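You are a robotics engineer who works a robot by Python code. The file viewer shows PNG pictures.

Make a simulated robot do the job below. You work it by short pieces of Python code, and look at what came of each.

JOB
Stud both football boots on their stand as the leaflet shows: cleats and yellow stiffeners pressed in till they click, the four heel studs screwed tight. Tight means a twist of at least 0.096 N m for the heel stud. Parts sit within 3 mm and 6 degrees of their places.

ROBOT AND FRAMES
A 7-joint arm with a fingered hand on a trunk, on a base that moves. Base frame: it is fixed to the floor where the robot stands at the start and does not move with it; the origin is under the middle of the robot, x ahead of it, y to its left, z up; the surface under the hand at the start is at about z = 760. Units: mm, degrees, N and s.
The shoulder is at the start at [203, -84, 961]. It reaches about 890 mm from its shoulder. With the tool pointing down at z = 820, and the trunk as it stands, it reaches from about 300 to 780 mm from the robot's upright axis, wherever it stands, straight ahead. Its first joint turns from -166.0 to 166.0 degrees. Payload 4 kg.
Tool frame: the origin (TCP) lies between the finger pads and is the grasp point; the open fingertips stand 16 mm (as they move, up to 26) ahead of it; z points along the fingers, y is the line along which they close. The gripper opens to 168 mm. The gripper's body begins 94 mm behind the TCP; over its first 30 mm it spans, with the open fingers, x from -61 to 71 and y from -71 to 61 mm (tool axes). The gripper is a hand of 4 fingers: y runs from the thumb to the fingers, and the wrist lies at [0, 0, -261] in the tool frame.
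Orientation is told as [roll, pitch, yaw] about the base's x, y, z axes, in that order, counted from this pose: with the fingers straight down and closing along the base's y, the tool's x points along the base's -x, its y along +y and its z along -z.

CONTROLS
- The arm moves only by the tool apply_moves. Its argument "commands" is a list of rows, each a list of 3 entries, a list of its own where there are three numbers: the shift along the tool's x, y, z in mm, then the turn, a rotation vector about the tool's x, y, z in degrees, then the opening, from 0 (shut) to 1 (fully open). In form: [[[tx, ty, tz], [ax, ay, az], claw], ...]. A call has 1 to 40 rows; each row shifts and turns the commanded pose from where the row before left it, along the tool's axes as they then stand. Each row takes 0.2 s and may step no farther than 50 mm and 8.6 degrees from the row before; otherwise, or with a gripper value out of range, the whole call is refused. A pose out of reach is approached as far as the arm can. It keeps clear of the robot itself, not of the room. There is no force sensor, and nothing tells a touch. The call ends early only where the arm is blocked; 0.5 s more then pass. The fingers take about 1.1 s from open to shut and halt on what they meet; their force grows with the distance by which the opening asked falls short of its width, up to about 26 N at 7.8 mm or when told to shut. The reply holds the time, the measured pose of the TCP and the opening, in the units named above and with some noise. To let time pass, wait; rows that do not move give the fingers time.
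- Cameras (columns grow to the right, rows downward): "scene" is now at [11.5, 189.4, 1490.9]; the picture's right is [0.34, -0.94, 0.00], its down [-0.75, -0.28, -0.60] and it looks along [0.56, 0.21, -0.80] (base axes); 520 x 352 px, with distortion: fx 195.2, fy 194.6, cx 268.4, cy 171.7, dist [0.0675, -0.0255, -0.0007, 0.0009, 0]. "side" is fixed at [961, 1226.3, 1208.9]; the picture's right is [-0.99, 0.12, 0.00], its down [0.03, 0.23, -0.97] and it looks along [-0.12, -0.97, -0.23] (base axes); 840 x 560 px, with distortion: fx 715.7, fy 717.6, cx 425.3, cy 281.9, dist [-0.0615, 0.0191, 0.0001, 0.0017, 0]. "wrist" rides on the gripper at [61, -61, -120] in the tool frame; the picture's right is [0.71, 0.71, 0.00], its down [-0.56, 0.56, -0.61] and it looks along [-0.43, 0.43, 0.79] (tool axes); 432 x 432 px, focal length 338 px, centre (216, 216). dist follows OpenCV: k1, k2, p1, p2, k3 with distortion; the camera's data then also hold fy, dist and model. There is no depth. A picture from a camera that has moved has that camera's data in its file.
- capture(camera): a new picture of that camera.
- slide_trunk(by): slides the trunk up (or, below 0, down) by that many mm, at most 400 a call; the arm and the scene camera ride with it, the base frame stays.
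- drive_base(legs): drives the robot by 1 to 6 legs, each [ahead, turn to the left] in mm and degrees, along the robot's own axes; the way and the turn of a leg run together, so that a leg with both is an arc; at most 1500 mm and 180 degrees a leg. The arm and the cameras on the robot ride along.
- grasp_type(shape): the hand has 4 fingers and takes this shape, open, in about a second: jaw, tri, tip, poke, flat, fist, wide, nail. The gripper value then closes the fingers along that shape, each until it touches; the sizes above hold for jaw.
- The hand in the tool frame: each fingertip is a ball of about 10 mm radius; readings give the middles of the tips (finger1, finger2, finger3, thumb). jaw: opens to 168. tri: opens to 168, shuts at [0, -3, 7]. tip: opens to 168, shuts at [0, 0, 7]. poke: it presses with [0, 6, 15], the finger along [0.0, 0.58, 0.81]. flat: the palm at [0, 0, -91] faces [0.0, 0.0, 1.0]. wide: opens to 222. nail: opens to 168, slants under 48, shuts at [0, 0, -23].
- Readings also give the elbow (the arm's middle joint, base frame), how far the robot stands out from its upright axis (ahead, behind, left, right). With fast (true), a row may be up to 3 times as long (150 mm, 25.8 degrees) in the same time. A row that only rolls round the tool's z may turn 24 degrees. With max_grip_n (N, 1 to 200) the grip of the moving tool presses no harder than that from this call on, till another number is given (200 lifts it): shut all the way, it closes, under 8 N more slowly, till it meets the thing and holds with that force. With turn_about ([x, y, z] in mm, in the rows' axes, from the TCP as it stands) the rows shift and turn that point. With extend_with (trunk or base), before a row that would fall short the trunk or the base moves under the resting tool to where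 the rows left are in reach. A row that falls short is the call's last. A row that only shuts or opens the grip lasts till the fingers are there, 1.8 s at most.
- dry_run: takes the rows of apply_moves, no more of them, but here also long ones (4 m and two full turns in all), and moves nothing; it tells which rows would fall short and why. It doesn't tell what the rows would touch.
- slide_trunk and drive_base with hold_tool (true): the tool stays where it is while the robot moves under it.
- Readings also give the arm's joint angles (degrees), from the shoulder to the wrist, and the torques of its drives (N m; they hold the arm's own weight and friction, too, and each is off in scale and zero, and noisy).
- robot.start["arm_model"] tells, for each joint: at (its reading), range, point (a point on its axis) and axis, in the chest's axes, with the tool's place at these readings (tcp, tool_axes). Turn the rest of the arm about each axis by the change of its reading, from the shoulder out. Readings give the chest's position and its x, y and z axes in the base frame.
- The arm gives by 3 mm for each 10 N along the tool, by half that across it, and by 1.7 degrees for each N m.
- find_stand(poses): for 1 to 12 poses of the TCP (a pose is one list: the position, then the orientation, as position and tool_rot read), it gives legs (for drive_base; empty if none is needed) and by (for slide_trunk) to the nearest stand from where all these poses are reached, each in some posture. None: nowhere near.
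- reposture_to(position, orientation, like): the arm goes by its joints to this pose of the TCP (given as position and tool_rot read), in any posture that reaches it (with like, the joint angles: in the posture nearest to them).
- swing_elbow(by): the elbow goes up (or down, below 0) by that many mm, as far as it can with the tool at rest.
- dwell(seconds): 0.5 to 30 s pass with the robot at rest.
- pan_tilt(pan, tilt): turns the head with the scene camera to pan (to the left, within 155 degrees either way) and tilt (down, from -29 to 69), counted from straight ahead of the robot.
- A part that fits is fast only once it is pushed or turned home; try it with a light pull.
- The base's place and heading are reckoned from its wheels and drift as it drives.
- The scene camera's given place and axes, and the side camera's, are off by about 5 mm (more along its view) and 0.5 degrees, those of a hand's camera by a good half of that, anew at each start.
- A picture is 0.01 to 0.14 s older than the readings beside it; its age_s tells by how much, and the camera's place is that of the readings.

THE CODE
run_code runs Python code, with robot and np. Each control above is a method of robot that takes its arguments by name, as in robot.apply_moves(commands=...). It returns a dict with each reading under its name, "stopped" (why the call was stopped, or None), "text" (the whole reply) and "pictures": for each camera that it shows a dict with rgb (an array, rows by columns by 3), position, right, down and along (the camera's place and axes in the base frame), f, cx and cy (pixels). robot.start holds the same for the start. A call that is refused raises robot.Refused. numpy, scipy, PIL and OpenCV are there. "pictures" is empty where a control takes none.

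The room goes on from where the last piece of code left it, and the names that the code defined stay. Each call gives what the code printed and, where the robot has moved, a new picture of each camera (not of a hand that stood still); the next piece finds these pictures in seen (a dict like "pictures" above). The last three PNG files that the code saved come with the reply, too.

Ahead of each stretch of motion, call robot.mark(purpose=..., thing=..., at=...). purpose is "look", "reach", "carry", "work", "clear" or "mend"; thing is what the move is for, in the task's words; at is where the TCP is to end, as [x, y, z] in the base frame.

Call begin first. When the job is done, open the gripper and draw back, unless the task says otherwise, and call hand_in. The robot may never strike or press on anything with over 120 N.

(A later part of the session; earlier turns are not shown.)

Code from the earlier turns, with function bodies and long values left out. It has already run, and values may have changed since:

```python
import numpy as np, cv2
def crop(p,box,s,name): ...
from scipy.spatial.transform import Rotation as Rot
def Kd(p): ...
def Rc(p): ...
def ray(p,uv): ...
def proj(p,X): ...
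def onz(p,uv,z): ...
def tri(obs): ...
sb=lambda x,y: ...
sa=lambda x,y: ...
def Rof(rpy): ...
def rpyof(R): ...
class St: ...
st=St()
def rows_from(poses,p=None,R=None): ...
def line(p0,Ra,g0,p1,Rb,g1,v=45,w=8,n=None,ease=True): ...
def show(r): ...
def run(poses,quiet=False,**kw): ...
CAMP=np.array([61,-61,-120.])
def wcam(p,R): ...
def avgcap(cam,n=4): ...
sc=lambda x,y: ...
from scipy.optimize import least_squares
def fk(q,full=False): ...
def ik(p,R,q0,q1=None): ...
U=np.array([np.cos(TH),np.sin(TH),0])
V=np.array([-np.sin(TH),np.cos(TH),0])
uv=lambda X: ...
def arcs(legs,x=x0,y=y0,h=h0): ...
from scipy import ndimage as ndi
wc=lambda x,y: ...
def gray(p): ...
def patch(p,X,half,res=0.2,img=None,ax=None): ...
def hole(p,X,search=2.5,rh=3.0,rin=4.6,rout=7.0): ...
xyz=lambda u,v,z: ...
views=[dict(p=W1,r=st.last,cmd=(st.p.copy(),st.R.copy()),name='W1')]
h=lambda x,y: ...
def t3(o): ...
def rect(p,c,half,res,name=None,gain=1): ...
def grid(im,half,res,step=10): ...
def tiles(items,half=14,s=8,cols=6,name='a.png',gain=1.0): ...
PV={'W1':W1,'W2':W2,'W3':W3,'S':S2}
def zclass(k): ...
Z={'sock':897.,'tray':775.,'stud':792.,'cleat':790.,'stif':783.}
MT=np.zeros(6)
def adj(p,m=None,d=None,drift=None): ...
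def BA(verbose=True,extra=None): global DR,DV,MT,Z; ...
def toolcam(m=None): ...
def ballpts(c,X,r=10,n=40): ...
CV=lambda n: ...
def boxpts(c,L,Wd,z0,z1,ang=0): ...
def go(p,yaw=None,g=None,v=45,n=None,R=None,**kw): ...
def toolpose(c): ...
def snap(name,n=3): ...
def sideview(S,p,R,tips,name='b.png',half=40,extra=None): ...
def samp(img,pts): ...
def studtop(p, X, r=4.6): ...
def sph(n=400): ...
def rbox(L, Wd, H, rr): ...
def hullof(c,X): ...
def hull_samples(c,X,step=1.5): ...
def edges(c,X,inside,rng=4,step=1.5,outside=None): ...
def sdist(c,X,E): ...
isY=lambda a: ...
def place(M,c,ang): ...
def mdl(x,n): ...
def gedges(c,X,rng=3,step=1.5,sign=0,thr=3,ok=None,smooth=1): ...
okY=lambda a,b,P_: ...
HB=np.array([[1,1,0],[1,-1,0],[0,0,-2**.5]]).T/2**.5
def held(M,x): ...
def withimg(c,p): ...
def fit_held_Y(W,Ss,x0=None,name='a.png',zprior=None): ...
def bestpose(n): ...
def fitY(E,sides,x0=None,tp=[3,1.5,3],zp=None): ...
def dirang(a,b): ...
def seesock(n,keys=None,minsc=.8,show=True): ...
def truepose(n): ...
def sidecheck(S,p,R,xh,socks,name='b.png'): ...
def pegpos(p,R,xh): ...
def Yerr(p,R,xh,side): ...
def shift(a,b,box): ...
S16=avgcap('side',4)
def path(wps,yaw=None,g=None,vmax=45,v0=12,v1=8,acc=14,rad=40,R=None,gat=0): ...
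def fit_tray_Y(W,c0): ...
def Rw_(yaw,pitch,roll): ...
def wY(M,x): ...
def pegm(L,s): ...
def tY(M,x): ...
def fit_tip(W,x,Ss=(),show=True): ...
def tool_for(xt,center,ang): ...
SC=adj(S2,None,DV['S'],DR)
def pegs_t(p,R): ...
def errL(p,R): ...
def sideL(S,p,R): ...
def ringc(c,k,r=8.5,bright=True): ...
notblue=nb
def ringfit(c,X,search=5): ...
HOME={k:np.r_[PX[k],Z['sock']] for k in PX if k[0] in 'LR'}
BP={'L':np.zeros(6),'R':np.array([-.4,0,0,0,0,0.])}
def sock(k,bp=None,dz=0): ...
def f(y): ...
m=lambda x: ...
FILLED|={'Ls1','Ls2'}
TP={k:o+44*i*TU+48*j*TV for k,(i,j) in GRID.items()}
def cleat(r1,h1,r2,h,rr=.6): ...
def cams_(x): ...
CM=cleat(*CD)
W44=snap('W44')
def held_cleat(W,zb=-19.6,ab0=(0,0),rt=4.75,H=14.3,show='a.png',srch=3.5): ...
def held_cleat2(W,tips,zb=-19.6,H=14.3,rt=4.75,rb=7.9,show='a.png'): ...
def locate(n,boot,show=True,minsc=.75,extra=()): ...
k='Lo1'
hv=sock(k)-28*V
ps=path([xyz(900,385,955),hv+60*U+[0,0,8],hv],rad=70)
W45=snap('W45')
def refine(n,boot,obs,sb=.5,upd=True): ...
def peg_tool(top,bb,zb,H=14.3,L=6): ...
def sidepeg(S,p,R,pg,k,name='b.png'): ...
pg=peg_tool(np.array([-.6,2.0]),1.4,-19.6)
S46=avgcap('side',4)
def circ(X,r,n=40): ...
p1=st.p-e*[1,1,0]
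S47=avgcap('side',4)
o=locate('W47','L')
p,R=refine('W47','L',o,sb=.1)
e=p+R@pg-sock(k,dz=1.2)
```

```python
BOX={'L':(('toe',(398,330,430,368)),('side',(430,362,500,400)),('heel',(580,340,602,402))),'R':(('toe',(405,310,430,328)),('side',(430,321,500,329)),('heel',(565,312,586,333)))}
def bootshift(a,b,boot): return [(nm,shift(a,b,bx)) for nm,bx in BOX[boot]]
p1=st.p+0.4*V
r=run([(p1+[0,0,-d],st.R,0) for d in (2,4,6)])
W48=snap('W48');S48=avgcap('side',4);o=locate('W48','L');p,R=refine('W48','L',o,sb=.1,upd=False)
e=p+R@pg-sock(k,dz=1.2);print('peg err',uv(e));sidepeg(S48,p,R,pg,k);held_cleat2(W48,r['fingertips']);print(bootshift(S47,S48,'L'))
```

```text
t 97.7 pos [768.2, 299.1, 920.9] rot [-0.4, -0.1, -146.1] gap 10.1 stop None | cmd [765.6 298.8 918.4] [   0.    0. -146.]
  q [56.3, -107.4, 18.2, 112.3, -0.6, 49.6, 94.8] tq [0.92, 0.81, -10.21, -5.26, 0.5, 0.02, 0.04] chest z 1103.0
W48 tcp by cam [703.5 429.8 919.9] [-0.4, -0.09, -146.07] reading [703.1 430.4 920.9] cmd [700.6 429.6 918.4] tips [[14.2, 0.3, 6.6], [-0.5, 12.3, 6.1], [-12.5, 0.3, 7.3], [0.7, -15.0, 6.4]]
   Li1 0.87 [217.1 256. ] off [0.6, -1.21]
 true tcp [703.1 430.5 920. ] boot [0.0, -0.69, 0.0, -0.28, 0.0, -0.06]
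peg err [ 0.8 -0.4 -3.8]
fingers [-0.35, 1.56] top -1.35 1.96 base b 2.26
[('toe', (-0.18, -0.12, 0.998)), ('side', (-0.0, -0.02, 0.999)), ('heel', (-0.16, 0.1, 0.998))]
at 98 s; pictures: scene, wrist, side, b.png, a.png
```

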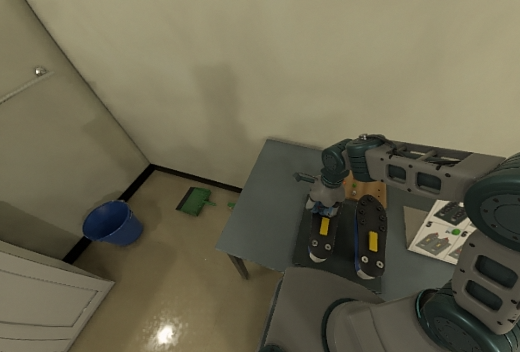

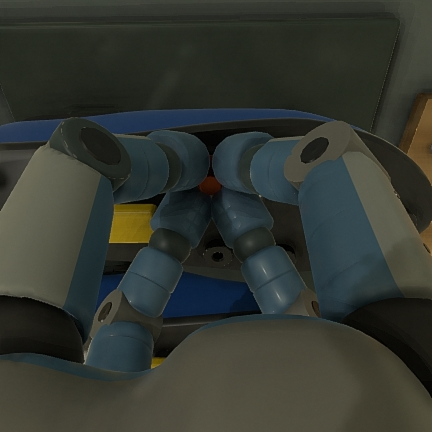

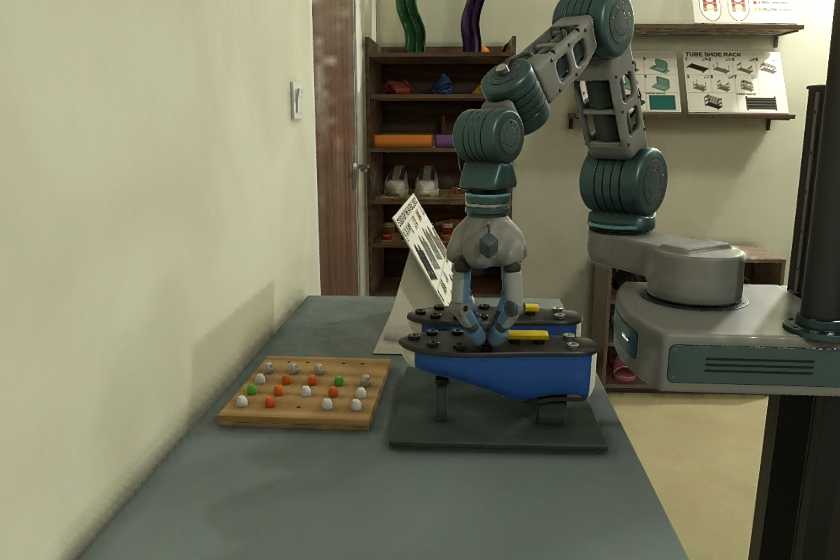

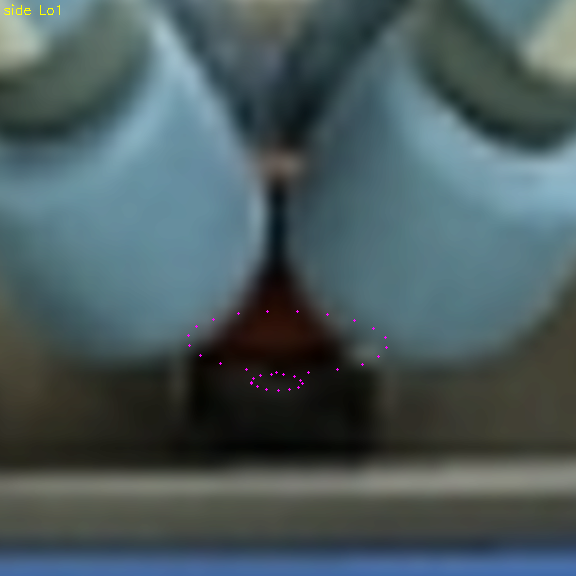

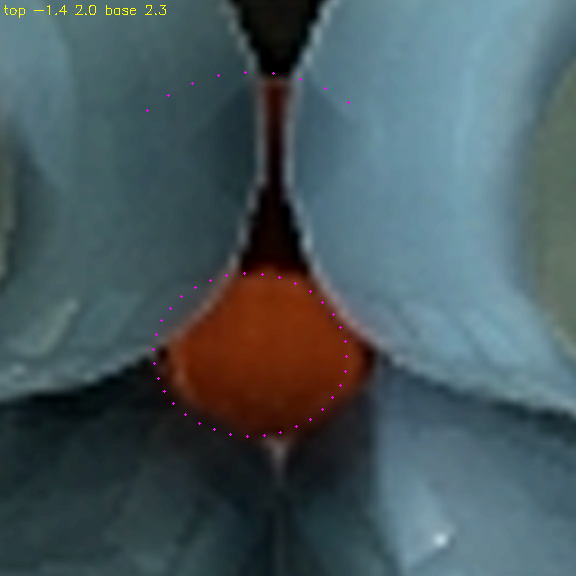

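```python
p0=st.p.copy()
robot.mark(purpose='work',thing='orange cleat',at=(p0+[0,0,-8]).tolist())
r=run([(p0+[0,0,-d],st.R,0) for d in (2.5,5,7,8)])
W49=snap('W49');S49=avgcap('side',4);o=locate('W49','L');p,R=refine('W49','L',o,sb=.1,upd=False)
e=p+R@pg-sock(k,dz=1.2);print('peg err',uv(e));held_cleat2(W49,r['fingertips']);print(bootshift(S48,S49,'L'))
tiles([(s,proj(SC,sock(k,dz=6))[0],n,proj(SC,circ(sock(k,dz=1.2),8.6))[::2]) for s,n in((S48,'in'),(S49,'press'))],half=18,s=16,cols=2,gain=2,name='b.png')
```

```text
t 99.1 pos [767.9, 300.2, 916.9] rot [-0.3, 0.2, -146.1] gap 11.1 stop None | cmd [765.6 298.8 910.4] [   0.    0. -146.]
  q [56.3, -107.6, 18.4, 112.6, -0.5, 48.7, 95.1] tq [0.79, 0.77, -5.46, -1.8, 0.35, 0.33, 0.04] chest z 1101.7
W49 tcp by cam [702.7 430.3 918. ] [-0.23, 0.16, -146.25] reading [702.6 431.4 916.9] cmd [700.6 429.6 910.4] tips [[14.0, -0.3, 6.2], [-0.5, 12.3, 6.1], [-12.7, 0.1, 6.4], [0.7, -15.0, 6.4]]
   Li1 0.9 [218.6 259.9] off [0.55, -2.06]
 true tcp [702.3 431.2 917.2] boot [0.0, -0.69, 0.0, -0.28, 0.0, -0.06]
peg err [ 0.2  0.4 -6.6]
fingers [-0.49, 1.41] top -0.69 2.01 base b 1.46
[('toe', (-0.09, 0.25, 0.997)), ('side', (0.01, 0.22, 0.999)), ('heel', (0.02, 0.07, 0.998))]
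at 99 s; pictures: scene, wrist, side, a.png, b.png
```

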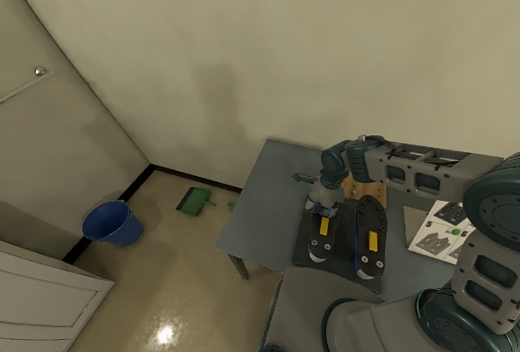

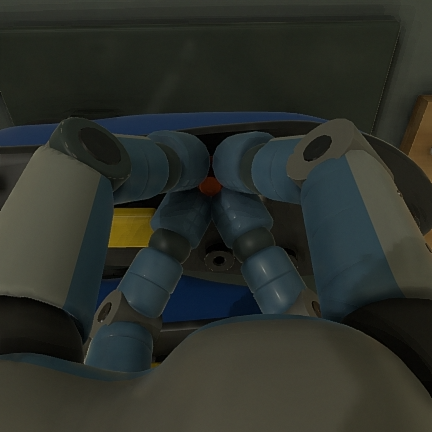

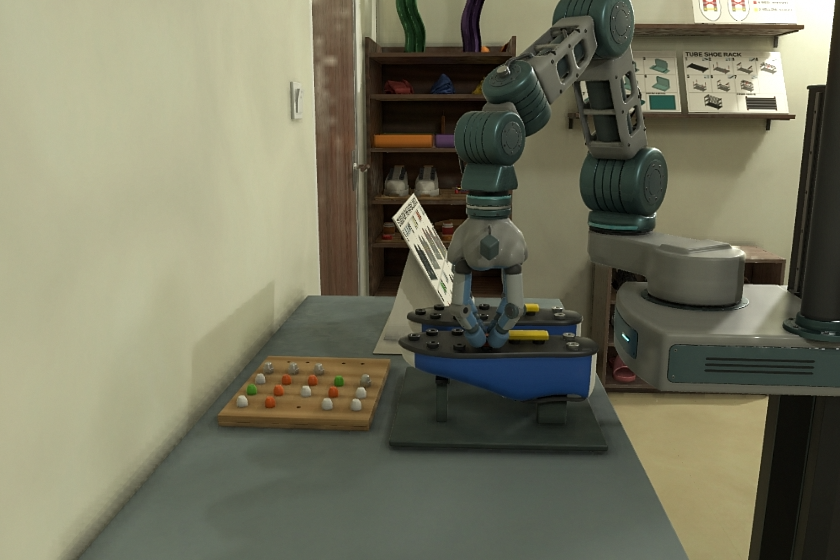

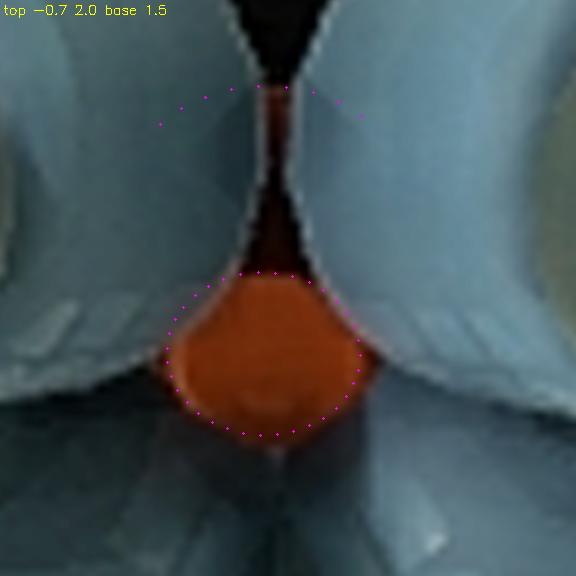

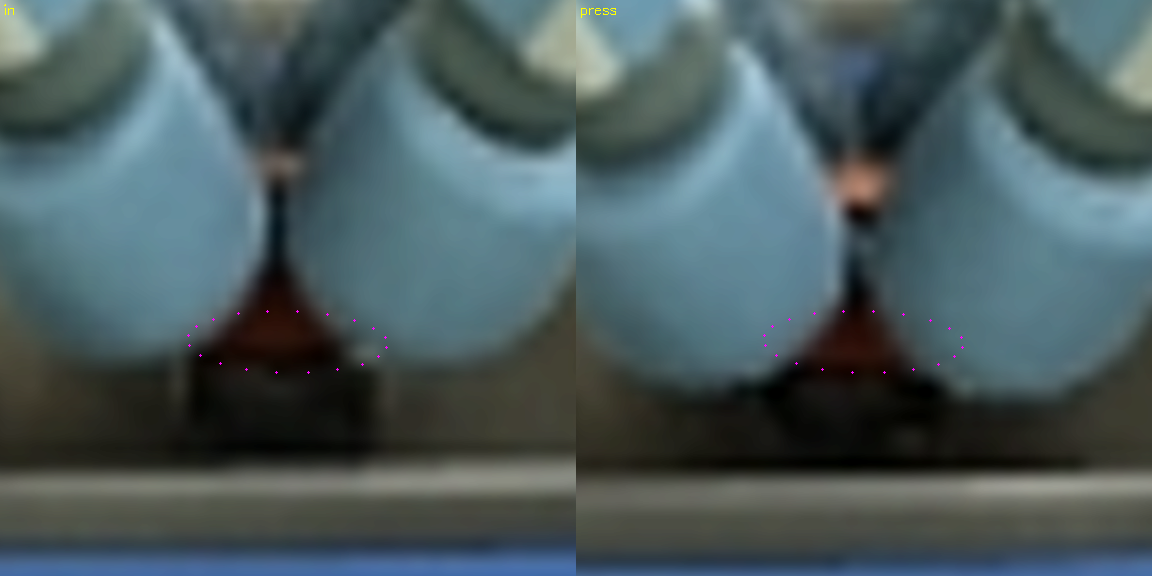

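```python
r=run([(np.r_[p0[:2],z],st.R,0) for z in (915,918,919.6)])
W50=snap('W50');S50=avgcap('side',4);print(bootshift(S49,S50,'L'),'hand',shift(S49,S50,(460,230,525,290)))
print('wrist bg',shift(W49,W50,(115,208,155,250)),shift(W49,W50,(205,248,235,275)),shift(W49,W50,(60,105,330,124)))
held_cleat2(W50,r['fingertips'])
tiles([(s,proj(SC,sock(k,dz=6))[0],n,proj(SC,circ(sock(k,dz=1.2),8.6))[::2]) for s,n in((S49,'press'),(S50,'pull'))],half=18,s=16,cols=2,gain=2,name='b.png')
```

```text
t 100.2 pos [767.0, 299.7, 919.1] rot [-0.3, -0.2, -146.2] gap 10.2 stop None | cmd [765.6 298.8 919.6] [   0.    0. -146.]
  q [56.1, -107.5, 18.0, 112.7, -0.4, 49.5, 95.1] tq [-0.06, 0.36, -10.97, -6.41, -0.02, -0.18, 0.02] chest z 1101.2
W50 tcp by cam [702.2 429.8 919.2] [-0.31, -0.12, -146.3] reading [701.8 430.8 919.1] cmd [700.6 429.6 919.6] tips [[14.5, 0.3, 6.8], [-0.5, 12.3, 6.1], [-13.3, 0.4, 6.5], [0.7, -15.0, 6.4]]
[('toe', (0.63, -0.38, 0.994)), ('side', (0.06, -0.52, 0.997)), ('heel', (0.47, -0.01, 0.992))] hand (0.14, -1.51, 0.998)
wrist bg (1.33, -2.94, 0.948) (-0.72, -3.18, 0.883) (-5.18, -2.82, 0.934)
fingers [-0.53, 1.38] top -1.53 2.58 base b 2.23
at 100 s; pictures: scene, wrist, side, a.png, b.png
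```

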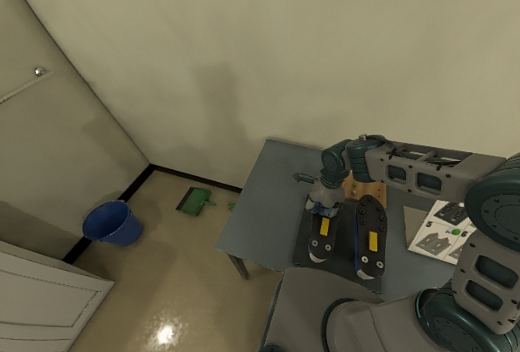

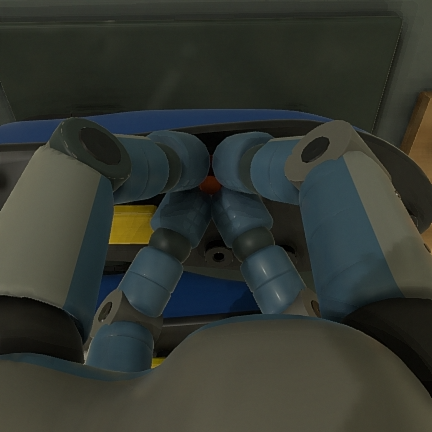

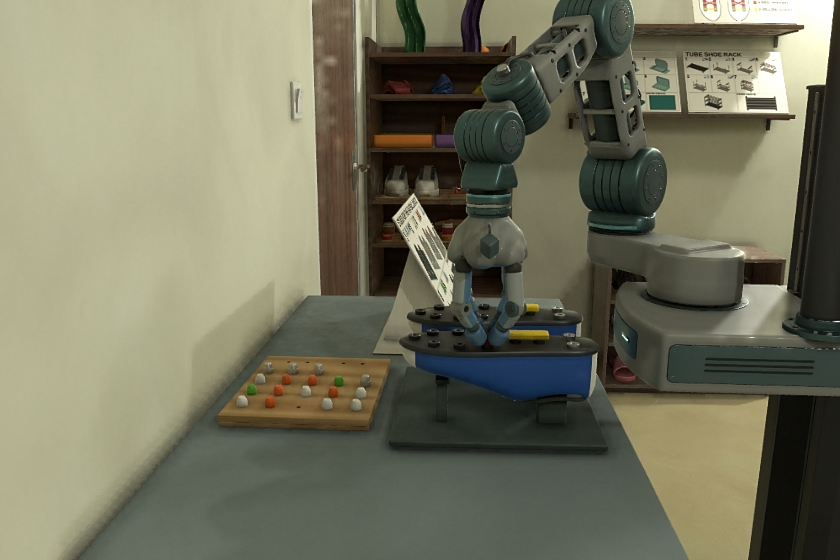

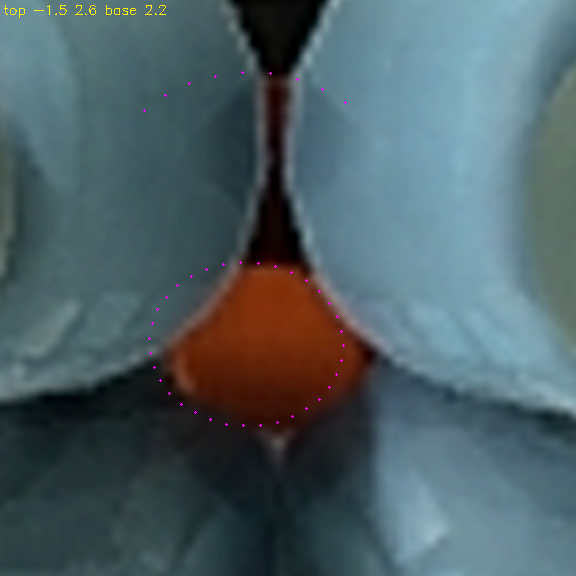

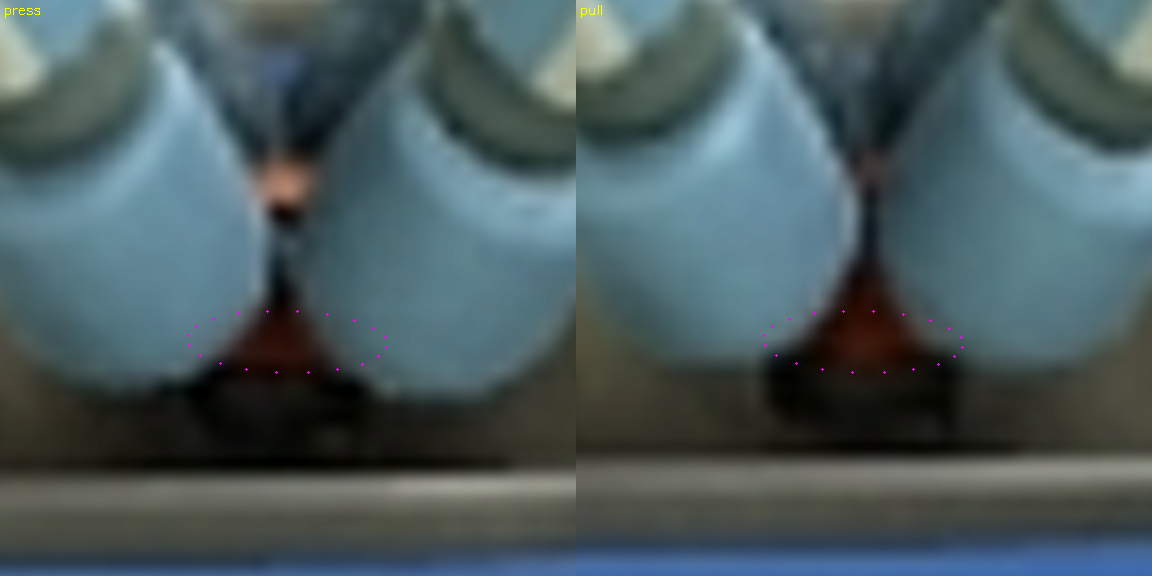

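```python
r=run([(np.r_[p0[:2],z],st.R,0) for z in (921.4,)])
W51=snap('W51');S51=avgcap('side',4);print(bootshift(S48,S51,'L'),'hand',shift(S50,S51,(460,230,525,290)),'edge',shift(S48,S51,(470,351,510,364)))
held_cleat2(W51,r['fingertips'])
tiles([(s,proj(SC,sock(k,dz=6))[0],n,proj(SC,circ(sock(k,dz=1.2),8.6))[::2]) for s,n in((S48,'before'),(S51,'pull'))],half=18,s=16,cols=2,gain=2,name='b.png')
```

```text
t 101.0 pos [767.7, 299.4, 921.6] rot [-0.3, -0.1, -146.2] gap 9.7 stop None | cmd [765.6 298.8 921.4] [   0.    0. -146.]
  q [56.0, -107.3, 17.8, 112.5, -0.5, 49.8, 95.0] tq [-0.24, 0.74, -11.25, -6.68, 0.05, -0.08, 0.0] chest z 1101.3
W51 tcp by cam [703.3 429.1 922.4] [-0.25, -0.1, -146.11] reading [702.5 430.6 921.6] cmd [700.6 429.6 921.4] tips [[14.0, 0.8, 6.4], [-0.5, 12.3, 6.1], [-13.3, 0.4, 6.5], [0.7, -15.0, 6.4]]
[('toe', (0.34, -0.04, 0.994)), ('side', (0.1, -0.32, 0.998)), ('heel', (0.23, -0.42, 0.991))] hand (-0.2, -1.34, 0.998) edge (2.13, -1.35, 0.977)
fingers [-0.71, 1.2] top -0.51 2.6 base b 2.4
at 101 s; pictures: scene, wrist, side, a.png, b.png
```

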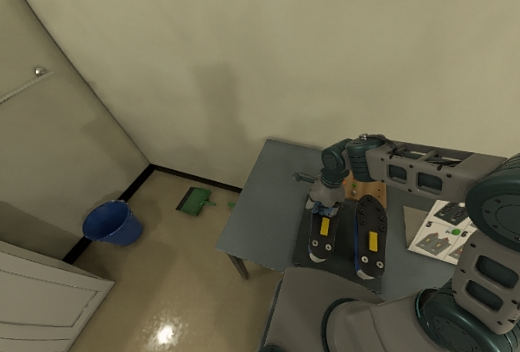

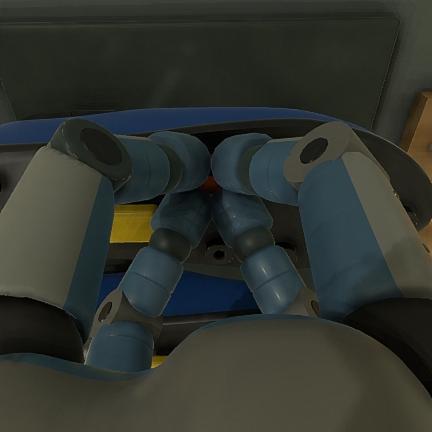

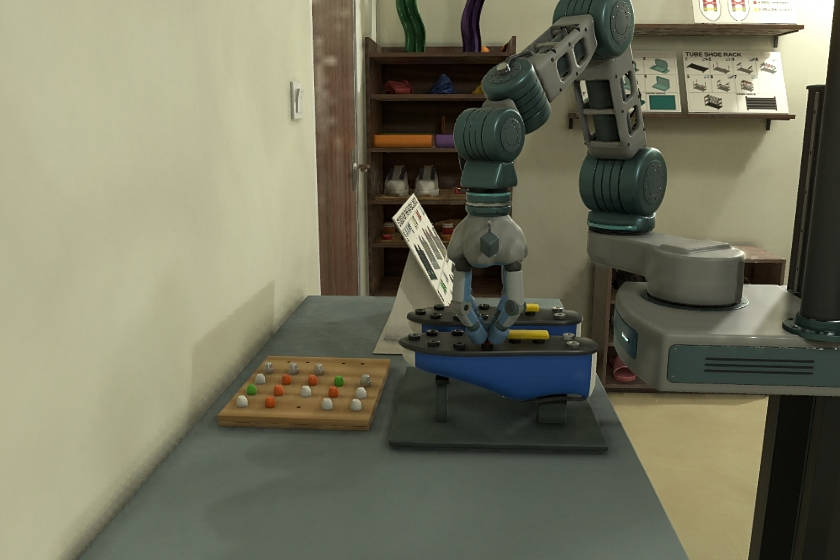

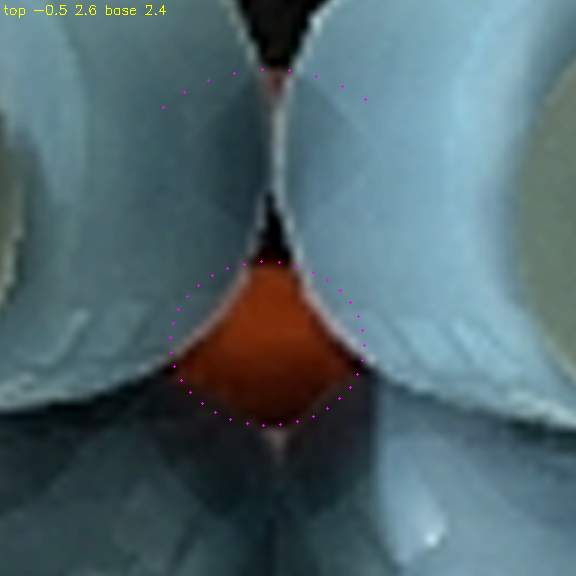

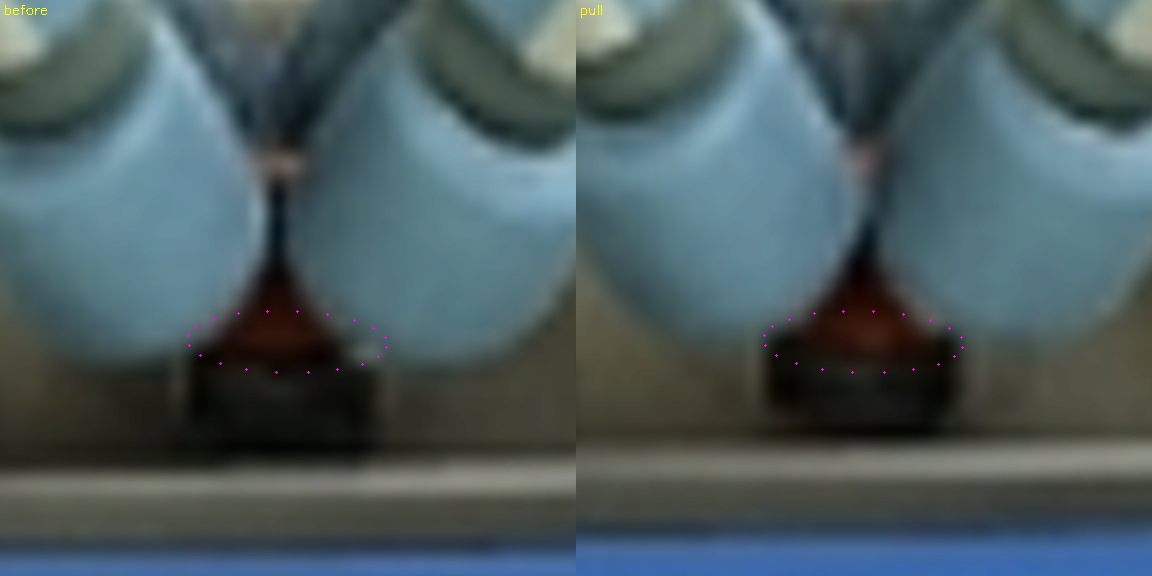

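```python
NV=[60]
def nxt(tag=''):
    NV[0]+=1;return 'V%d%s'%(NV[0],tag)
def tcp_now(n):
    v=[v for v in views if v['name']==n][-1];a,B=toolpose(v['p']);return (a+np.array(v['r']['position']))/2,B
PLACED={}
def release(k,thing,zseat,g=.16):
    robot.mark(purpose='work',thing=thing,at=[st.p[0],st.p[1],zseat-1])
    p0=st.p.copy();run([(np.r_[p0[:2],z],st.R,0) for z in (zseat+1,zseat-1.2)],quiet=True)
    robot.mark(purpose='clear',thing=thing,at=(st.p+[0,0,22]).tolist())
    p0=st.p.copy();run([(p0,st.R,g)],quiet=True);FILLED.add(k);PLACED[k]=thing
def to_tray(name,thing,yaw=-146,zg=19.2,g=.19,first=None):
    T=TP[name];p0=st.p.copy();pu=uv(p0);tu=uv(T)
    robot.mark(purpose='reach',thing=thing,at=(T+[0,0,zg]).tolist())
    wps=[p0+[0,0,34],xyz(min(895,tu[0]),pu[1]+(tu[1]-pu[1])*np.clip((895-pu[0])/(tu[0]-pu[0]),0,1),952),T+[0,0,95 if tu[0]>960 else 120],T+[0,0,zg]]
    if tu[0]<900: wps=[wps[0],np.r_[T[:2],952],T+[0,0,zg]]
    ps=path(wps,yaw=yaw,v0=8,v1=3,acc=9,rad=45,g=g,gat=3)
    d=robot.dry_run(commands=rows_from(ps))['text']
    if not d.startswith('every'): print(d);return None
    r=run(ps);n=nxt();W=snap(n)
    p,R=tcp_now(n);print('part - tcp',uv(T-p));return n
def fit_tray(n,name,M=None):
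    """part's place relative to the TCP, from its outline"""
    M=CM if M is None else M;p,R=tcp_now(n);a,_=toolpose(PV[n]);c=adj(PV[n],MT,np.r_[p-a,0,0,0]);x=np.zeros(2)
    for it in range(3):
        E=gedges(c,M+TP[name]+np.r_[x,0],rng=3.5,ok=lambda a,b,P_:notblue(b) and notblue(a),step=1,smooth=.6)
        x=least_squares(lambda x:np.r_[sdist(c,M+TP[name]+np.r_[x,0],E)/.5,x/.7],x,loss='soft_l1',jac='3-point').x
    tiles([(c,np.array([213,183]),name,hull_samples(c,M+TP[name]+np.r_[x,0],2)[0])],half=45,s=6,cols=1,gain=2)
    off=TP[name]+np.r_[x,0]-p;print('seen part - tcp',uv(off),len(E));return off
release('Lo1','orange cleat',918)
n=to_tray('O1','orange cleat');off=fit_tray(n,'O1');S52=avgcap('side',4);print(bootshift(S16,S52,'L'))
def seatview(S,keys,name='b.png',M=None):
    cs=withimg(SC,S);tiles([(cs,proj(SC,sock(k,dz=5))[0],k,hull_samples(cs,(CM if M is None else M)+sock(k,dz=1.2),1.2)[0]) for k in keys],half=13,s=14,cols=min(len(keys),4),gain=1.8,name=name)
seatview(S52,['Lo1'])
```

```text
t 106.4 pos [1079.5, 189.2, 795.3] rot [-0.2, -0.1, -146.1] gap 32.3 stop None | cmd [1077.2  190.2  795.9] [   0.    0. -146.]
  q [25.4, -44.7, 67.4, 51.9, -0.3, 60.9, 63.0] tq [-0.21, 0.2, -15.81, -5.76, 0.01, -0.08, -0.01] chest z 1099.0
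V61 tcp by cam [1028.1  375.8  794.9] [-0.25, -0.03, -146.25] reading [1028.9  377.4  795.3] cmd [1026.5  378.   795.9] tips [[25.4, -0.3, 7.1], [0.2, 25.1, 7.4], [-25.2, 0.1, 7.3], [-0.6, -25.4, 6.3]]
part - tcp [ -2.    1.4 -18.4]
seen part - tcp [ -3.    1.8 -18.4] 120
[('toe', (0.07, -0.19, 0.976)), ('side', (0.03, -0.31, 0.995)), ('heel', (0.05, -0.01, 0.995))]
at 106 s; pictures: scene, wrist, side, a.png, b.png
```

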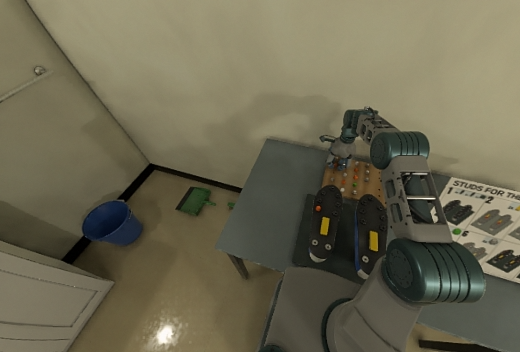

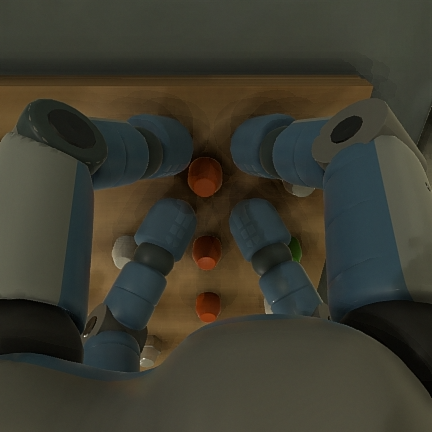

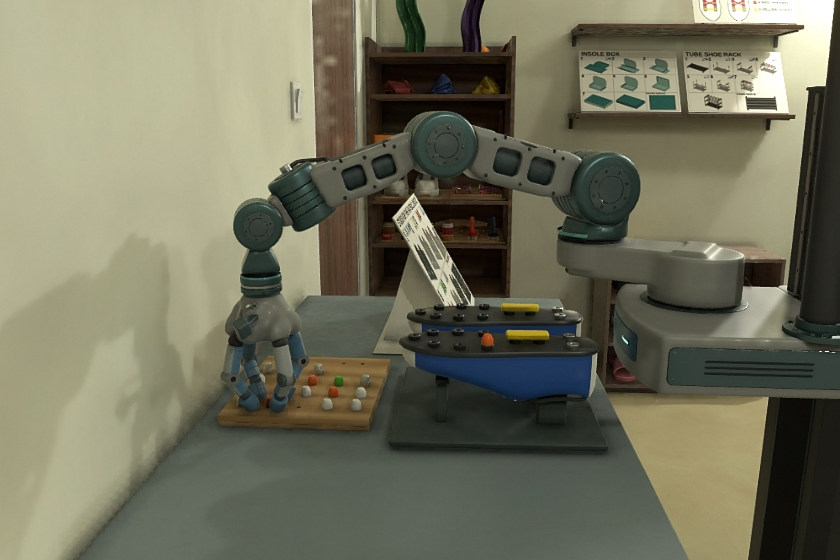

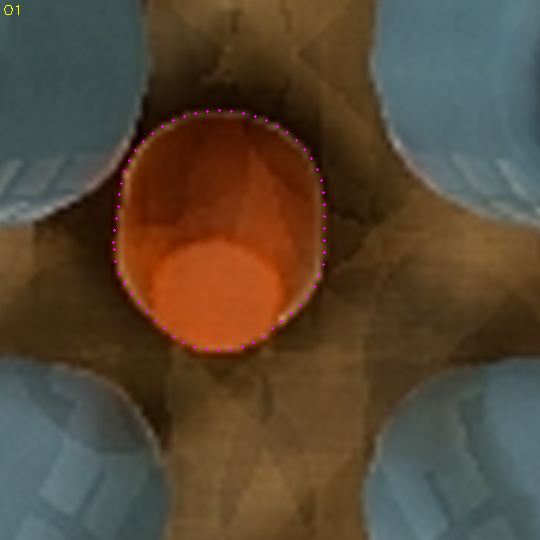

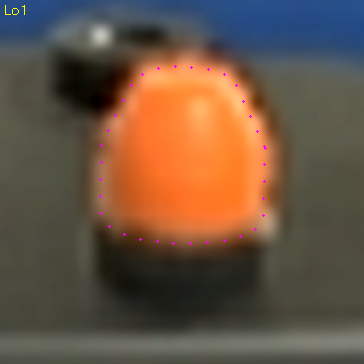

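```python
def pick(name,off,thing,k,force=10,zg=19.2):
    d=off*[1,1,0];L=np.linalg.norm(d);dz=zg+off[2]
    if L>1.2 or abs(dz)>1.2:
        run([(st.p+d*max(L-.7,0)/max(L,1e-6)+[0,0,np.clip(dz,-2,2)*.7],st.R,st.g)],quiet=True)
    n0=nxt();snap(n0,2);off=fit_tray(n0,name,M=HM if name[0]=='H' else None)
    r=run([(st.p.copy(),st.R,0)]*3,max_grip_n=force,quiet=True);n1=nxt();Wa=snap(n1);p,R=tcp_now(n1)
    zb=(off[2]+Z['tray']-p[2])/2
    robot.mark(purpose='carry',thing=thing,at=(sock(k)+[0,0,21]).tolist())
    p0=st.p.copy();r=run([(p0+[0,0,d],st.R,0) for d in (1.5,3,4)],quiet=True);Wb=snap(nxt())
    print('zb',round(zb,2),'slip px',shift(Wa,Wb,(200,172,225,198)))
    g=float(np.clip(110/np.percentile(Wb['rgb'][165:195,200:225].max(2),60),1.0,3.5))
    tiles([(w,np.array([212,178]),s,[]) for w,s in ((Wa,'shut'),(Wb,'lifted'))],half=32,s=7,cols=2,gain=g,name='c.png')
    return zb
zb=pick('O1',off,'orange cleat','Lo2')
```

```text
V62 tcp by cam [1027.8  378.6  796.5] [-0.19, -0.14, -146.18] reading [1026.2  378.5  796.3] cmd [1024.1  379.4  796.4] tips [[25.4, -0.3, 7.1], [0.5, 25.7, 7.3], [-25.2, 0.1, 7.3], [-0.6, -25.4, 6.3]]
seen part - tcp [ -0.5  -0.6 -19.7] 118
V63 tcp by cam [1027.7  378.3  796.4] [-0.29, -0.18, -146.2] reading [1026.1  378.2  796.3] cmd [1024.1  379.4  796.4] tips [[15.0, -0.5, 5.5], [-0.1, 15.6, 5.4], [-14.8, -0.2, 5.8], [-0.2, -14.5, 5.7]]
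V64 tcp by cam [1025.1  379.1  799.4] [-0.36, -0.21, -146.21] reading [1027.   378.5  799.9] cmd [1024.1  379.4  800.4] tips [[15.0, -0.5, 5.5], [-0.1, 15.6, 5.4], [-14.8, -0.2, 5.8], [-0.2, -14.5, 5.7]]
zb -19.68 slip px (-0.07, -0.02, 0.994)
at 109 s; pictures: scene, wrist, side, a.png, c.png
```

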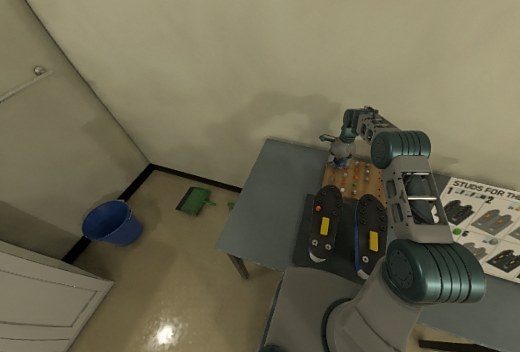

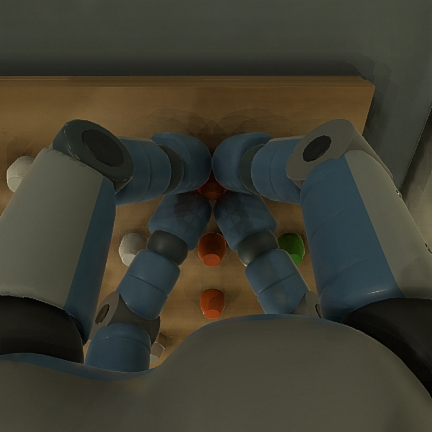

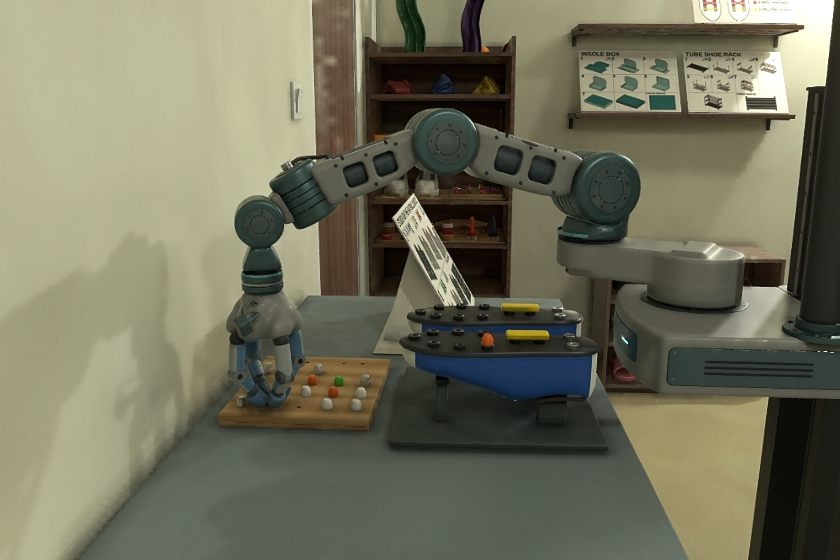

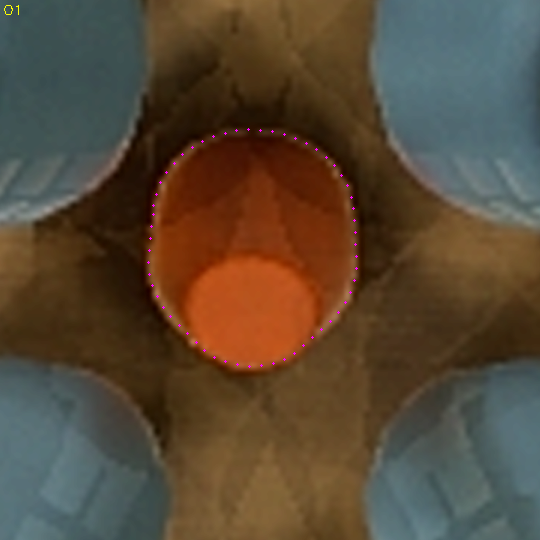

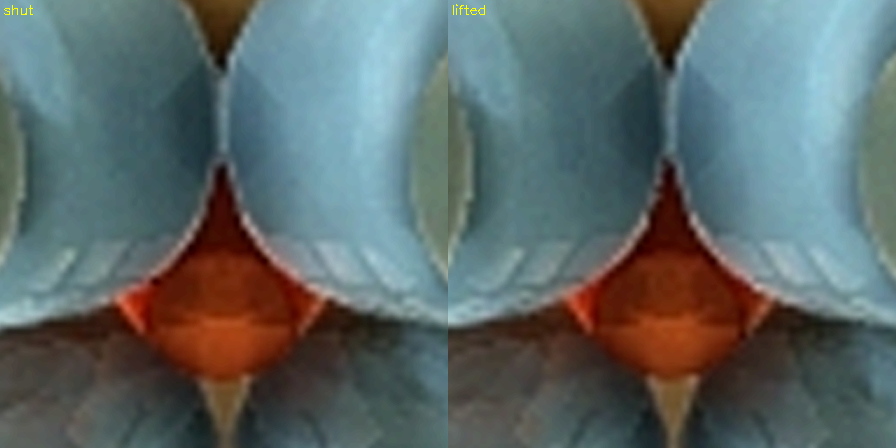

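```python
CUR={}
def held_est(W,tips,zb,H=14.3,rt=4.75,L=6):
    fc,top,bb=held_cleat2(W,tips,zb,H=H,rt=rt)
    a=(fc[0]+top[0])/2 if abs(fc[0]-top[0])>.5 else top[0]
    b=top[1] if abs(fc[1]-top[1])<1.2 else (fc[1]+top[1])/2
    return HB@np.array([a,b-.15,zb-L])
def carry(k,zb0,yaw=None,dv=-28,zh=945,H=14.3,rt=4.75,L=6,du=0):
    boot=k[0];p0=st.p.copy();pu=uv(p0);tips=np.array(st.last['fingertips']);zb=zb0+.8*(7-tips[:,2].mean())
    R1=st.R if yaw is None else Rof([0,0,yaw])
    hv=sock(k)+dv*(R1@HB[:,1])+du*U;hv[2]=zh;hu=uv(hv)
    u1=min(905,pu[0]);v1=pu[1]+(hu[1]-pu[1])*(pu[0]-u1)/(pu[0]-hu[0])
    wps=[p0+[0,0,45 if pu[0]>960 else 100],xyz(u1-15,v1,zh+16),hv] if pu[0]>915 else [p0+[0,0,zh+12-p0[2]],hv]
    ps=path(wps,v0=6,v1=6,acc=10,rad=55,R=R1)
    d=robot.dry_run(commands=rows_from(ps))['text']
    if not d.startswith('every'): print(d);return
    low=min([q[2] for q,_,_ in ps if uv(q)[0]<865]+[999]);assert low>zh-4,low
    r=run(ps);n=nxt();W=snap(n);o=locate(n,boot);p,R=refine(n,boot,o)
    pg=held_est(W,r['fingertips'],zb,H,rt,L);e=p+R@pg-sock(k,dz=1.2);print('peg err',uv(e))
    # aim between the plain target and the one corrected by this stop's error
    tgt=st.p-e-.5*(st.p-p)+[0,0,3.5]-.4*(R1@HB[:,1])*(1 if dv<0 else 0)
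    r=run(path([tgt+[0,0,8],tgt],v0=8,v1=3,acc=5,rad=12))
    CUR.update(k=k,pg=pg,zb=zb,L=L);return check()
def check(sb=.15):
    k,pg=CUR['k'],CUR['pg'];n=nxt();W=snap(n);S=avgcap('side',4);o=locate(n,k[0]);p,R=refine(n,k[0],o,sb=sb)
    e=p+R@pg-sock(k,dz=1.2);print('peg err',uv(e));sidepeg(S,p,R,pg,k);CUR.update(e=e,W=W,S=S,p=p);return e
e=carry('Lo2',zb)
```

```text
t 112.3 pos [800.2, 266.4, 947.7] rot [0.0, 0.0, -146.1] gap 11.5 stop None | cmd [799.  267.8 945. ] [   0.    0. -146.]
  q [56.4, -100.8, 16.6, 108.1, -0.1, 55.4, 87.8] tq [0.16, 0.46, -10.65, -6.46, -0.12, 0.06, 0.06] chest z 1100.8
V65 tcp by cam [741.7 404.  946.9] [-0.07, -0.09, -146.13] reading [740.4 403.9 947.7] cmd [738.9 405.  945. ] tips [[15.0, -0.5, 5.5], [-0.1, 15.6, 5.4], [-13.9, -0.1, 6.3], [-0.2, -14.5, 5.7]]
   Lo2 0.91 [208.2  93.6] off [1.17, -1.39]
   Lo3 0.89 [279.5 109.6] off [0.51, -1.71]
 true tcp [741.  404.5 947.4] boot [0.07, -1.47, 0.0, -0.66, 0.0, -0.08]
fingers [0.78, -0.0] top -0.22 -0.15 base b 2.05
peg err [  1.7 -27.8  24.6]
t 113.6 pos [804.0, 294.4, 925.9] rot [0.0, -0.1, -146.1] gap 11.5 stop None | cmd [803.2 294.6 925.1] [   0.    0. -146.]
  q [54.9, -102.6, 21.4, 105.3, -0.2, 53.5, 91.1] tq [0.08, 0.47, -11.93, -5.91, -0.11, -0.1, 0.04] chest z 1098.1
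V66 tcp by cam [740.4 432.6 927. ] [-0.16, -0.13, -146.16] reading [739.2 432.1 925.9] cmd [738.3 432.2 925.1] tips [[15.0, -0.5, 5.5], [-0.1, 15.6, 5.4], [-13.9, -0.1, 6.3], [-0.2, -14.5, 5.7]]
   Li2 0.91 [218.6 256. ] off [0.53, -0.07]
 true tcp [739.8 432.3 926.5] boot [0.08, -1.47, 0.0, -0.65, 0.0, -0.08]
peg err [ 0.4 -0.   3.7]
at 114 s; pictures: scene, wrist, side, a.png, b.png
```

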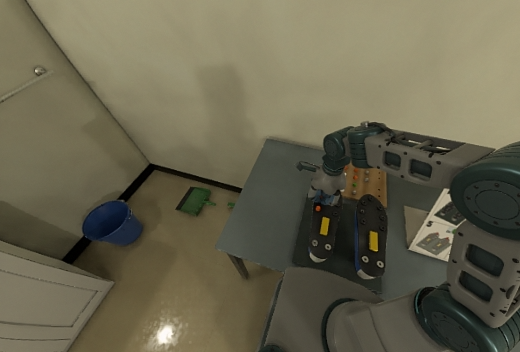

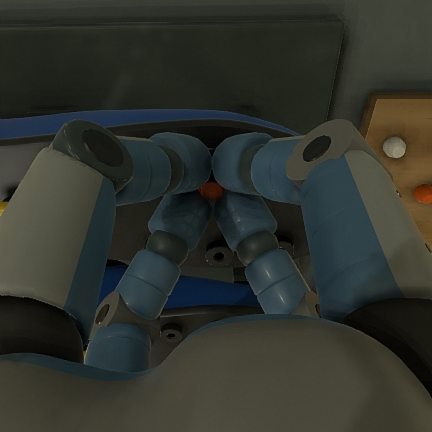

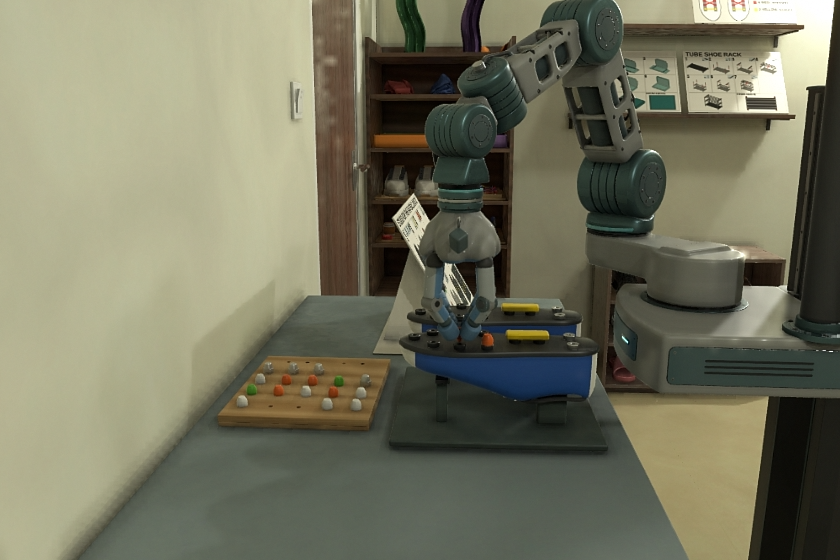

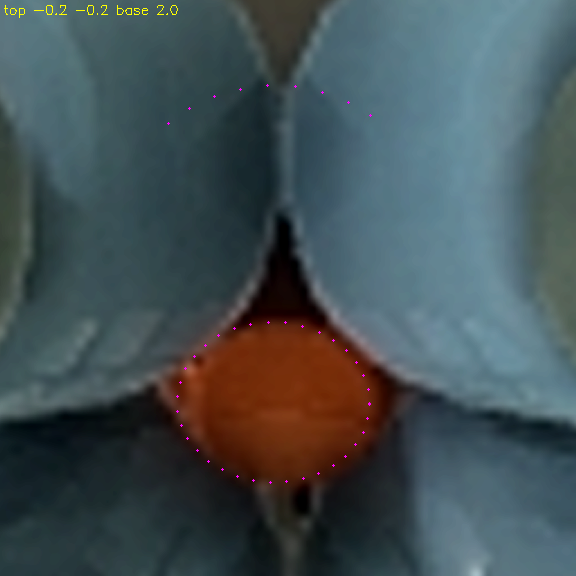

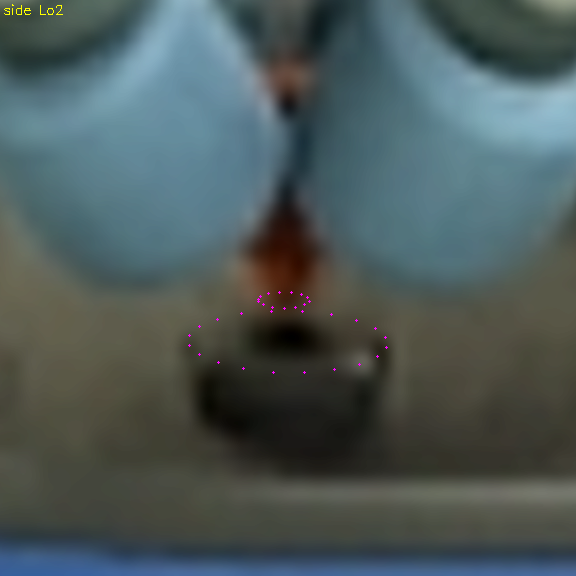

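```python
def vshift(a,b,box):
    x0,y0,x1,y1=[int(round(v)) for v in box];A=gray(a)[y0:y1,x0:x1].mean(1);Bf=gray(b)[y0-8:y1+8,x0:x1].mean(1)
    ss=np.arange(-6,6.01,.05);yy=np.arange(len(A))+8
    c=[np.corrcoef(A,ndi.map_coordinates(Bf,[yy+s],order=3))[0,1] for s in ss];i=int(np.argmax(c));return round(float(ss[i]),2),round(float(c[i]),3)
def seat(thing,press=7.5,pull=3.3):
    k,pg,e=CUR['k'],CUR['pg'],CUR['e'];zs=sock(k,dz=1.2)[2]-CUR['zb'];CUR['zs']=zs;S0_=CUR['S']
    d=-e*[1,1,0];L=np.linalg.norm(d);p1=st.p+d*(max(L-.4,0)/max(L,1e-6));z0=st.p[2];zt=zs+.6
    r=run([(np.r_[p1[:2],z],st.R,0) for z in np.linspace(z0,zt,5)[1:]],quiet=True)
    n=nxt();Wi=snap(n,2);Si=avgcap('side',3);p,R=tcp_now(n);depth=zs+6-p[2];print('peg in by',round(depth,1))
    if depth<2.6: print('NOT IN');sidepeg(Si,p,R,pg,k);return False
    robot.mark(purpose='work',thing=thing,at=[p1[0],p1[1],zs-press])
    r=run([(np.r_[p1[:2],z],st.R,0) for z in (zs-2,zs-4.5,zs-press+.8,zs-press)]);n=nxt();Wp=snap(n,2);Sp=avgcap('side',3);p,R=tcp_now(n);print('pressed to',round(p[2]-zs,1))
    r=run([(np.r_[p1[:2],z],st.R,0) for z in (zs-3,zs+.5,zs+pull)]);n=nxt();Wu=snap(n,2);Su=avgcap('side',3);p,R=tcp_now(n);print('pulled to',round(p[2]-zs,1))
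    CUR.update(Si=Si,Sp=Sp,Su=Su,Wi=Wi,Wp=Wp,Wu=Wu);verdict();return True
def verdict():
    k=CUR['k'];q=proj(SC,sock(k))[0];Si,Sp,Su=CUR['Si'],CUR['Sp'],CUR['Su']
    print('boot under press',bootshift(CUR['S'],Sp,k[0]));print('boot under pull ',bootshift(CUR['S'],Su,k[0]))
    ye=proj(SC,xyz(uv(sock(k))[0],max(uv(HOME[k[0]+s])[1] for s in ('o2','i2'))+8,886))[0][1]
    print('near edge',vshift(CUR['S'],Su,(q[0]-10,ye-6,q[0]+10,ye+7)),'cleat in hand',shift(CUR['Wi'],CUR['Wu'],(203,176,222,195)))
    tiles([(s,proj(SC,sock(k,dz=4))[0],n,proj(SC,circ(sock(k,dz=1.2),8.6))[::2]) for s,n in((Si,'in'),(Sp,'press'),(Su,'pull'))],half=22,s=11,cols=3,gain=2,name='b.png')
    g=float(np.clip(110/np.percentile(CUR['Wi']['rgb'][165:195,200:225].max(2),60),1.0,3.5))
    tiles([(CUR[w],np.array([212,182]),s,[]) for w,s in (('Wi','in'),('Wp','press'),('Wu','pull'))],half=26,s=7,cols=3,gain=g,name='c.png')
seat('orange cleat')
```

```text
V67 tcp by cam [740.7 432.9 919.7] [-0.1, -0.12, -145.99] reading [739.1 431.6 918.3] cmd [738.3 432.2 917.4] tips [[15.0, -0.5, 5.5], [0.3, 14.3, 5.5], [-13.9, -0.1, 6.3], [-0.2, -14.5, 5.7]]
peg in by 3.7
t 116.0 pos [804.5, 295.7, 915.5] rot [-0.1, 0.1, -146.0] gap 12.8 stop None | cmd [803.2 294.6 909.3] [   0.    0. -146.]
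  q [54.9, -102.4, 22.7, 105.9, -0.4, 51.5, 91.0] tq [0.77, 1.4, -6.36, -3.15, 0.65, -0.65, 0.04] chest z 1099.7
V68 tcp by cam [739.3 432.1 915.3] [-0.31, 0.03, -145.99] reading [739.4 433.5 915.5] cmd [738.3 432.2 909.3] tips [[15.0, -0.5, 5.5], [0.3, 14.3, 5.5], [-13.9, -0.1, 6.3], [-0.2, -14.5, 5.7]]
pressed to -1.3
t 117.2 pos [805.1, 292.9, 920.8] rot [-0.1, -0.1, -146.1] gap 11.3 stop None | cmd [803.2 294.6 920.1] [   0.    0. -146.]
  q [54.7, -102.2, 22.0, 105.9, -0.3, 52.3, 90.9] tq [-0.02, 0.48, -12.56, -7.0, 0.23, -0.4, 0.03] chest z 1099.1
V69 tcp by cam [740.5 431.6 920.5] [-0.14, -0.18, -146.09] reading [740.5 430.8 920.8] cmd [738.3 432.2 920.1] tips [[12.5, 0.3, 6.0], [0.3, 14.3, 5.5], [-13.9, -0.1, 6.3], [-0.2, -14.5, 5.7]]
pulled to 3.9
boot under press [('toe', (-0.09, -0.01, 0.998)), ('side', (-0.03, 0.0, 1.0)), ('heel', (-0.13, -0.01, 0.998))]
boot under pull  [('toe', (-0.47, -0.61, 0.99)), ('side', (0.05, -0.5, 0.997)), ('heel', (-0.78, -0.71, 0.992))]
near edge (-1.55, 0.972) cleat in hand (-0.76, 0.67, 0.792)
at 117 s; pictures: scene, wrist, side, b.png, c.png
```

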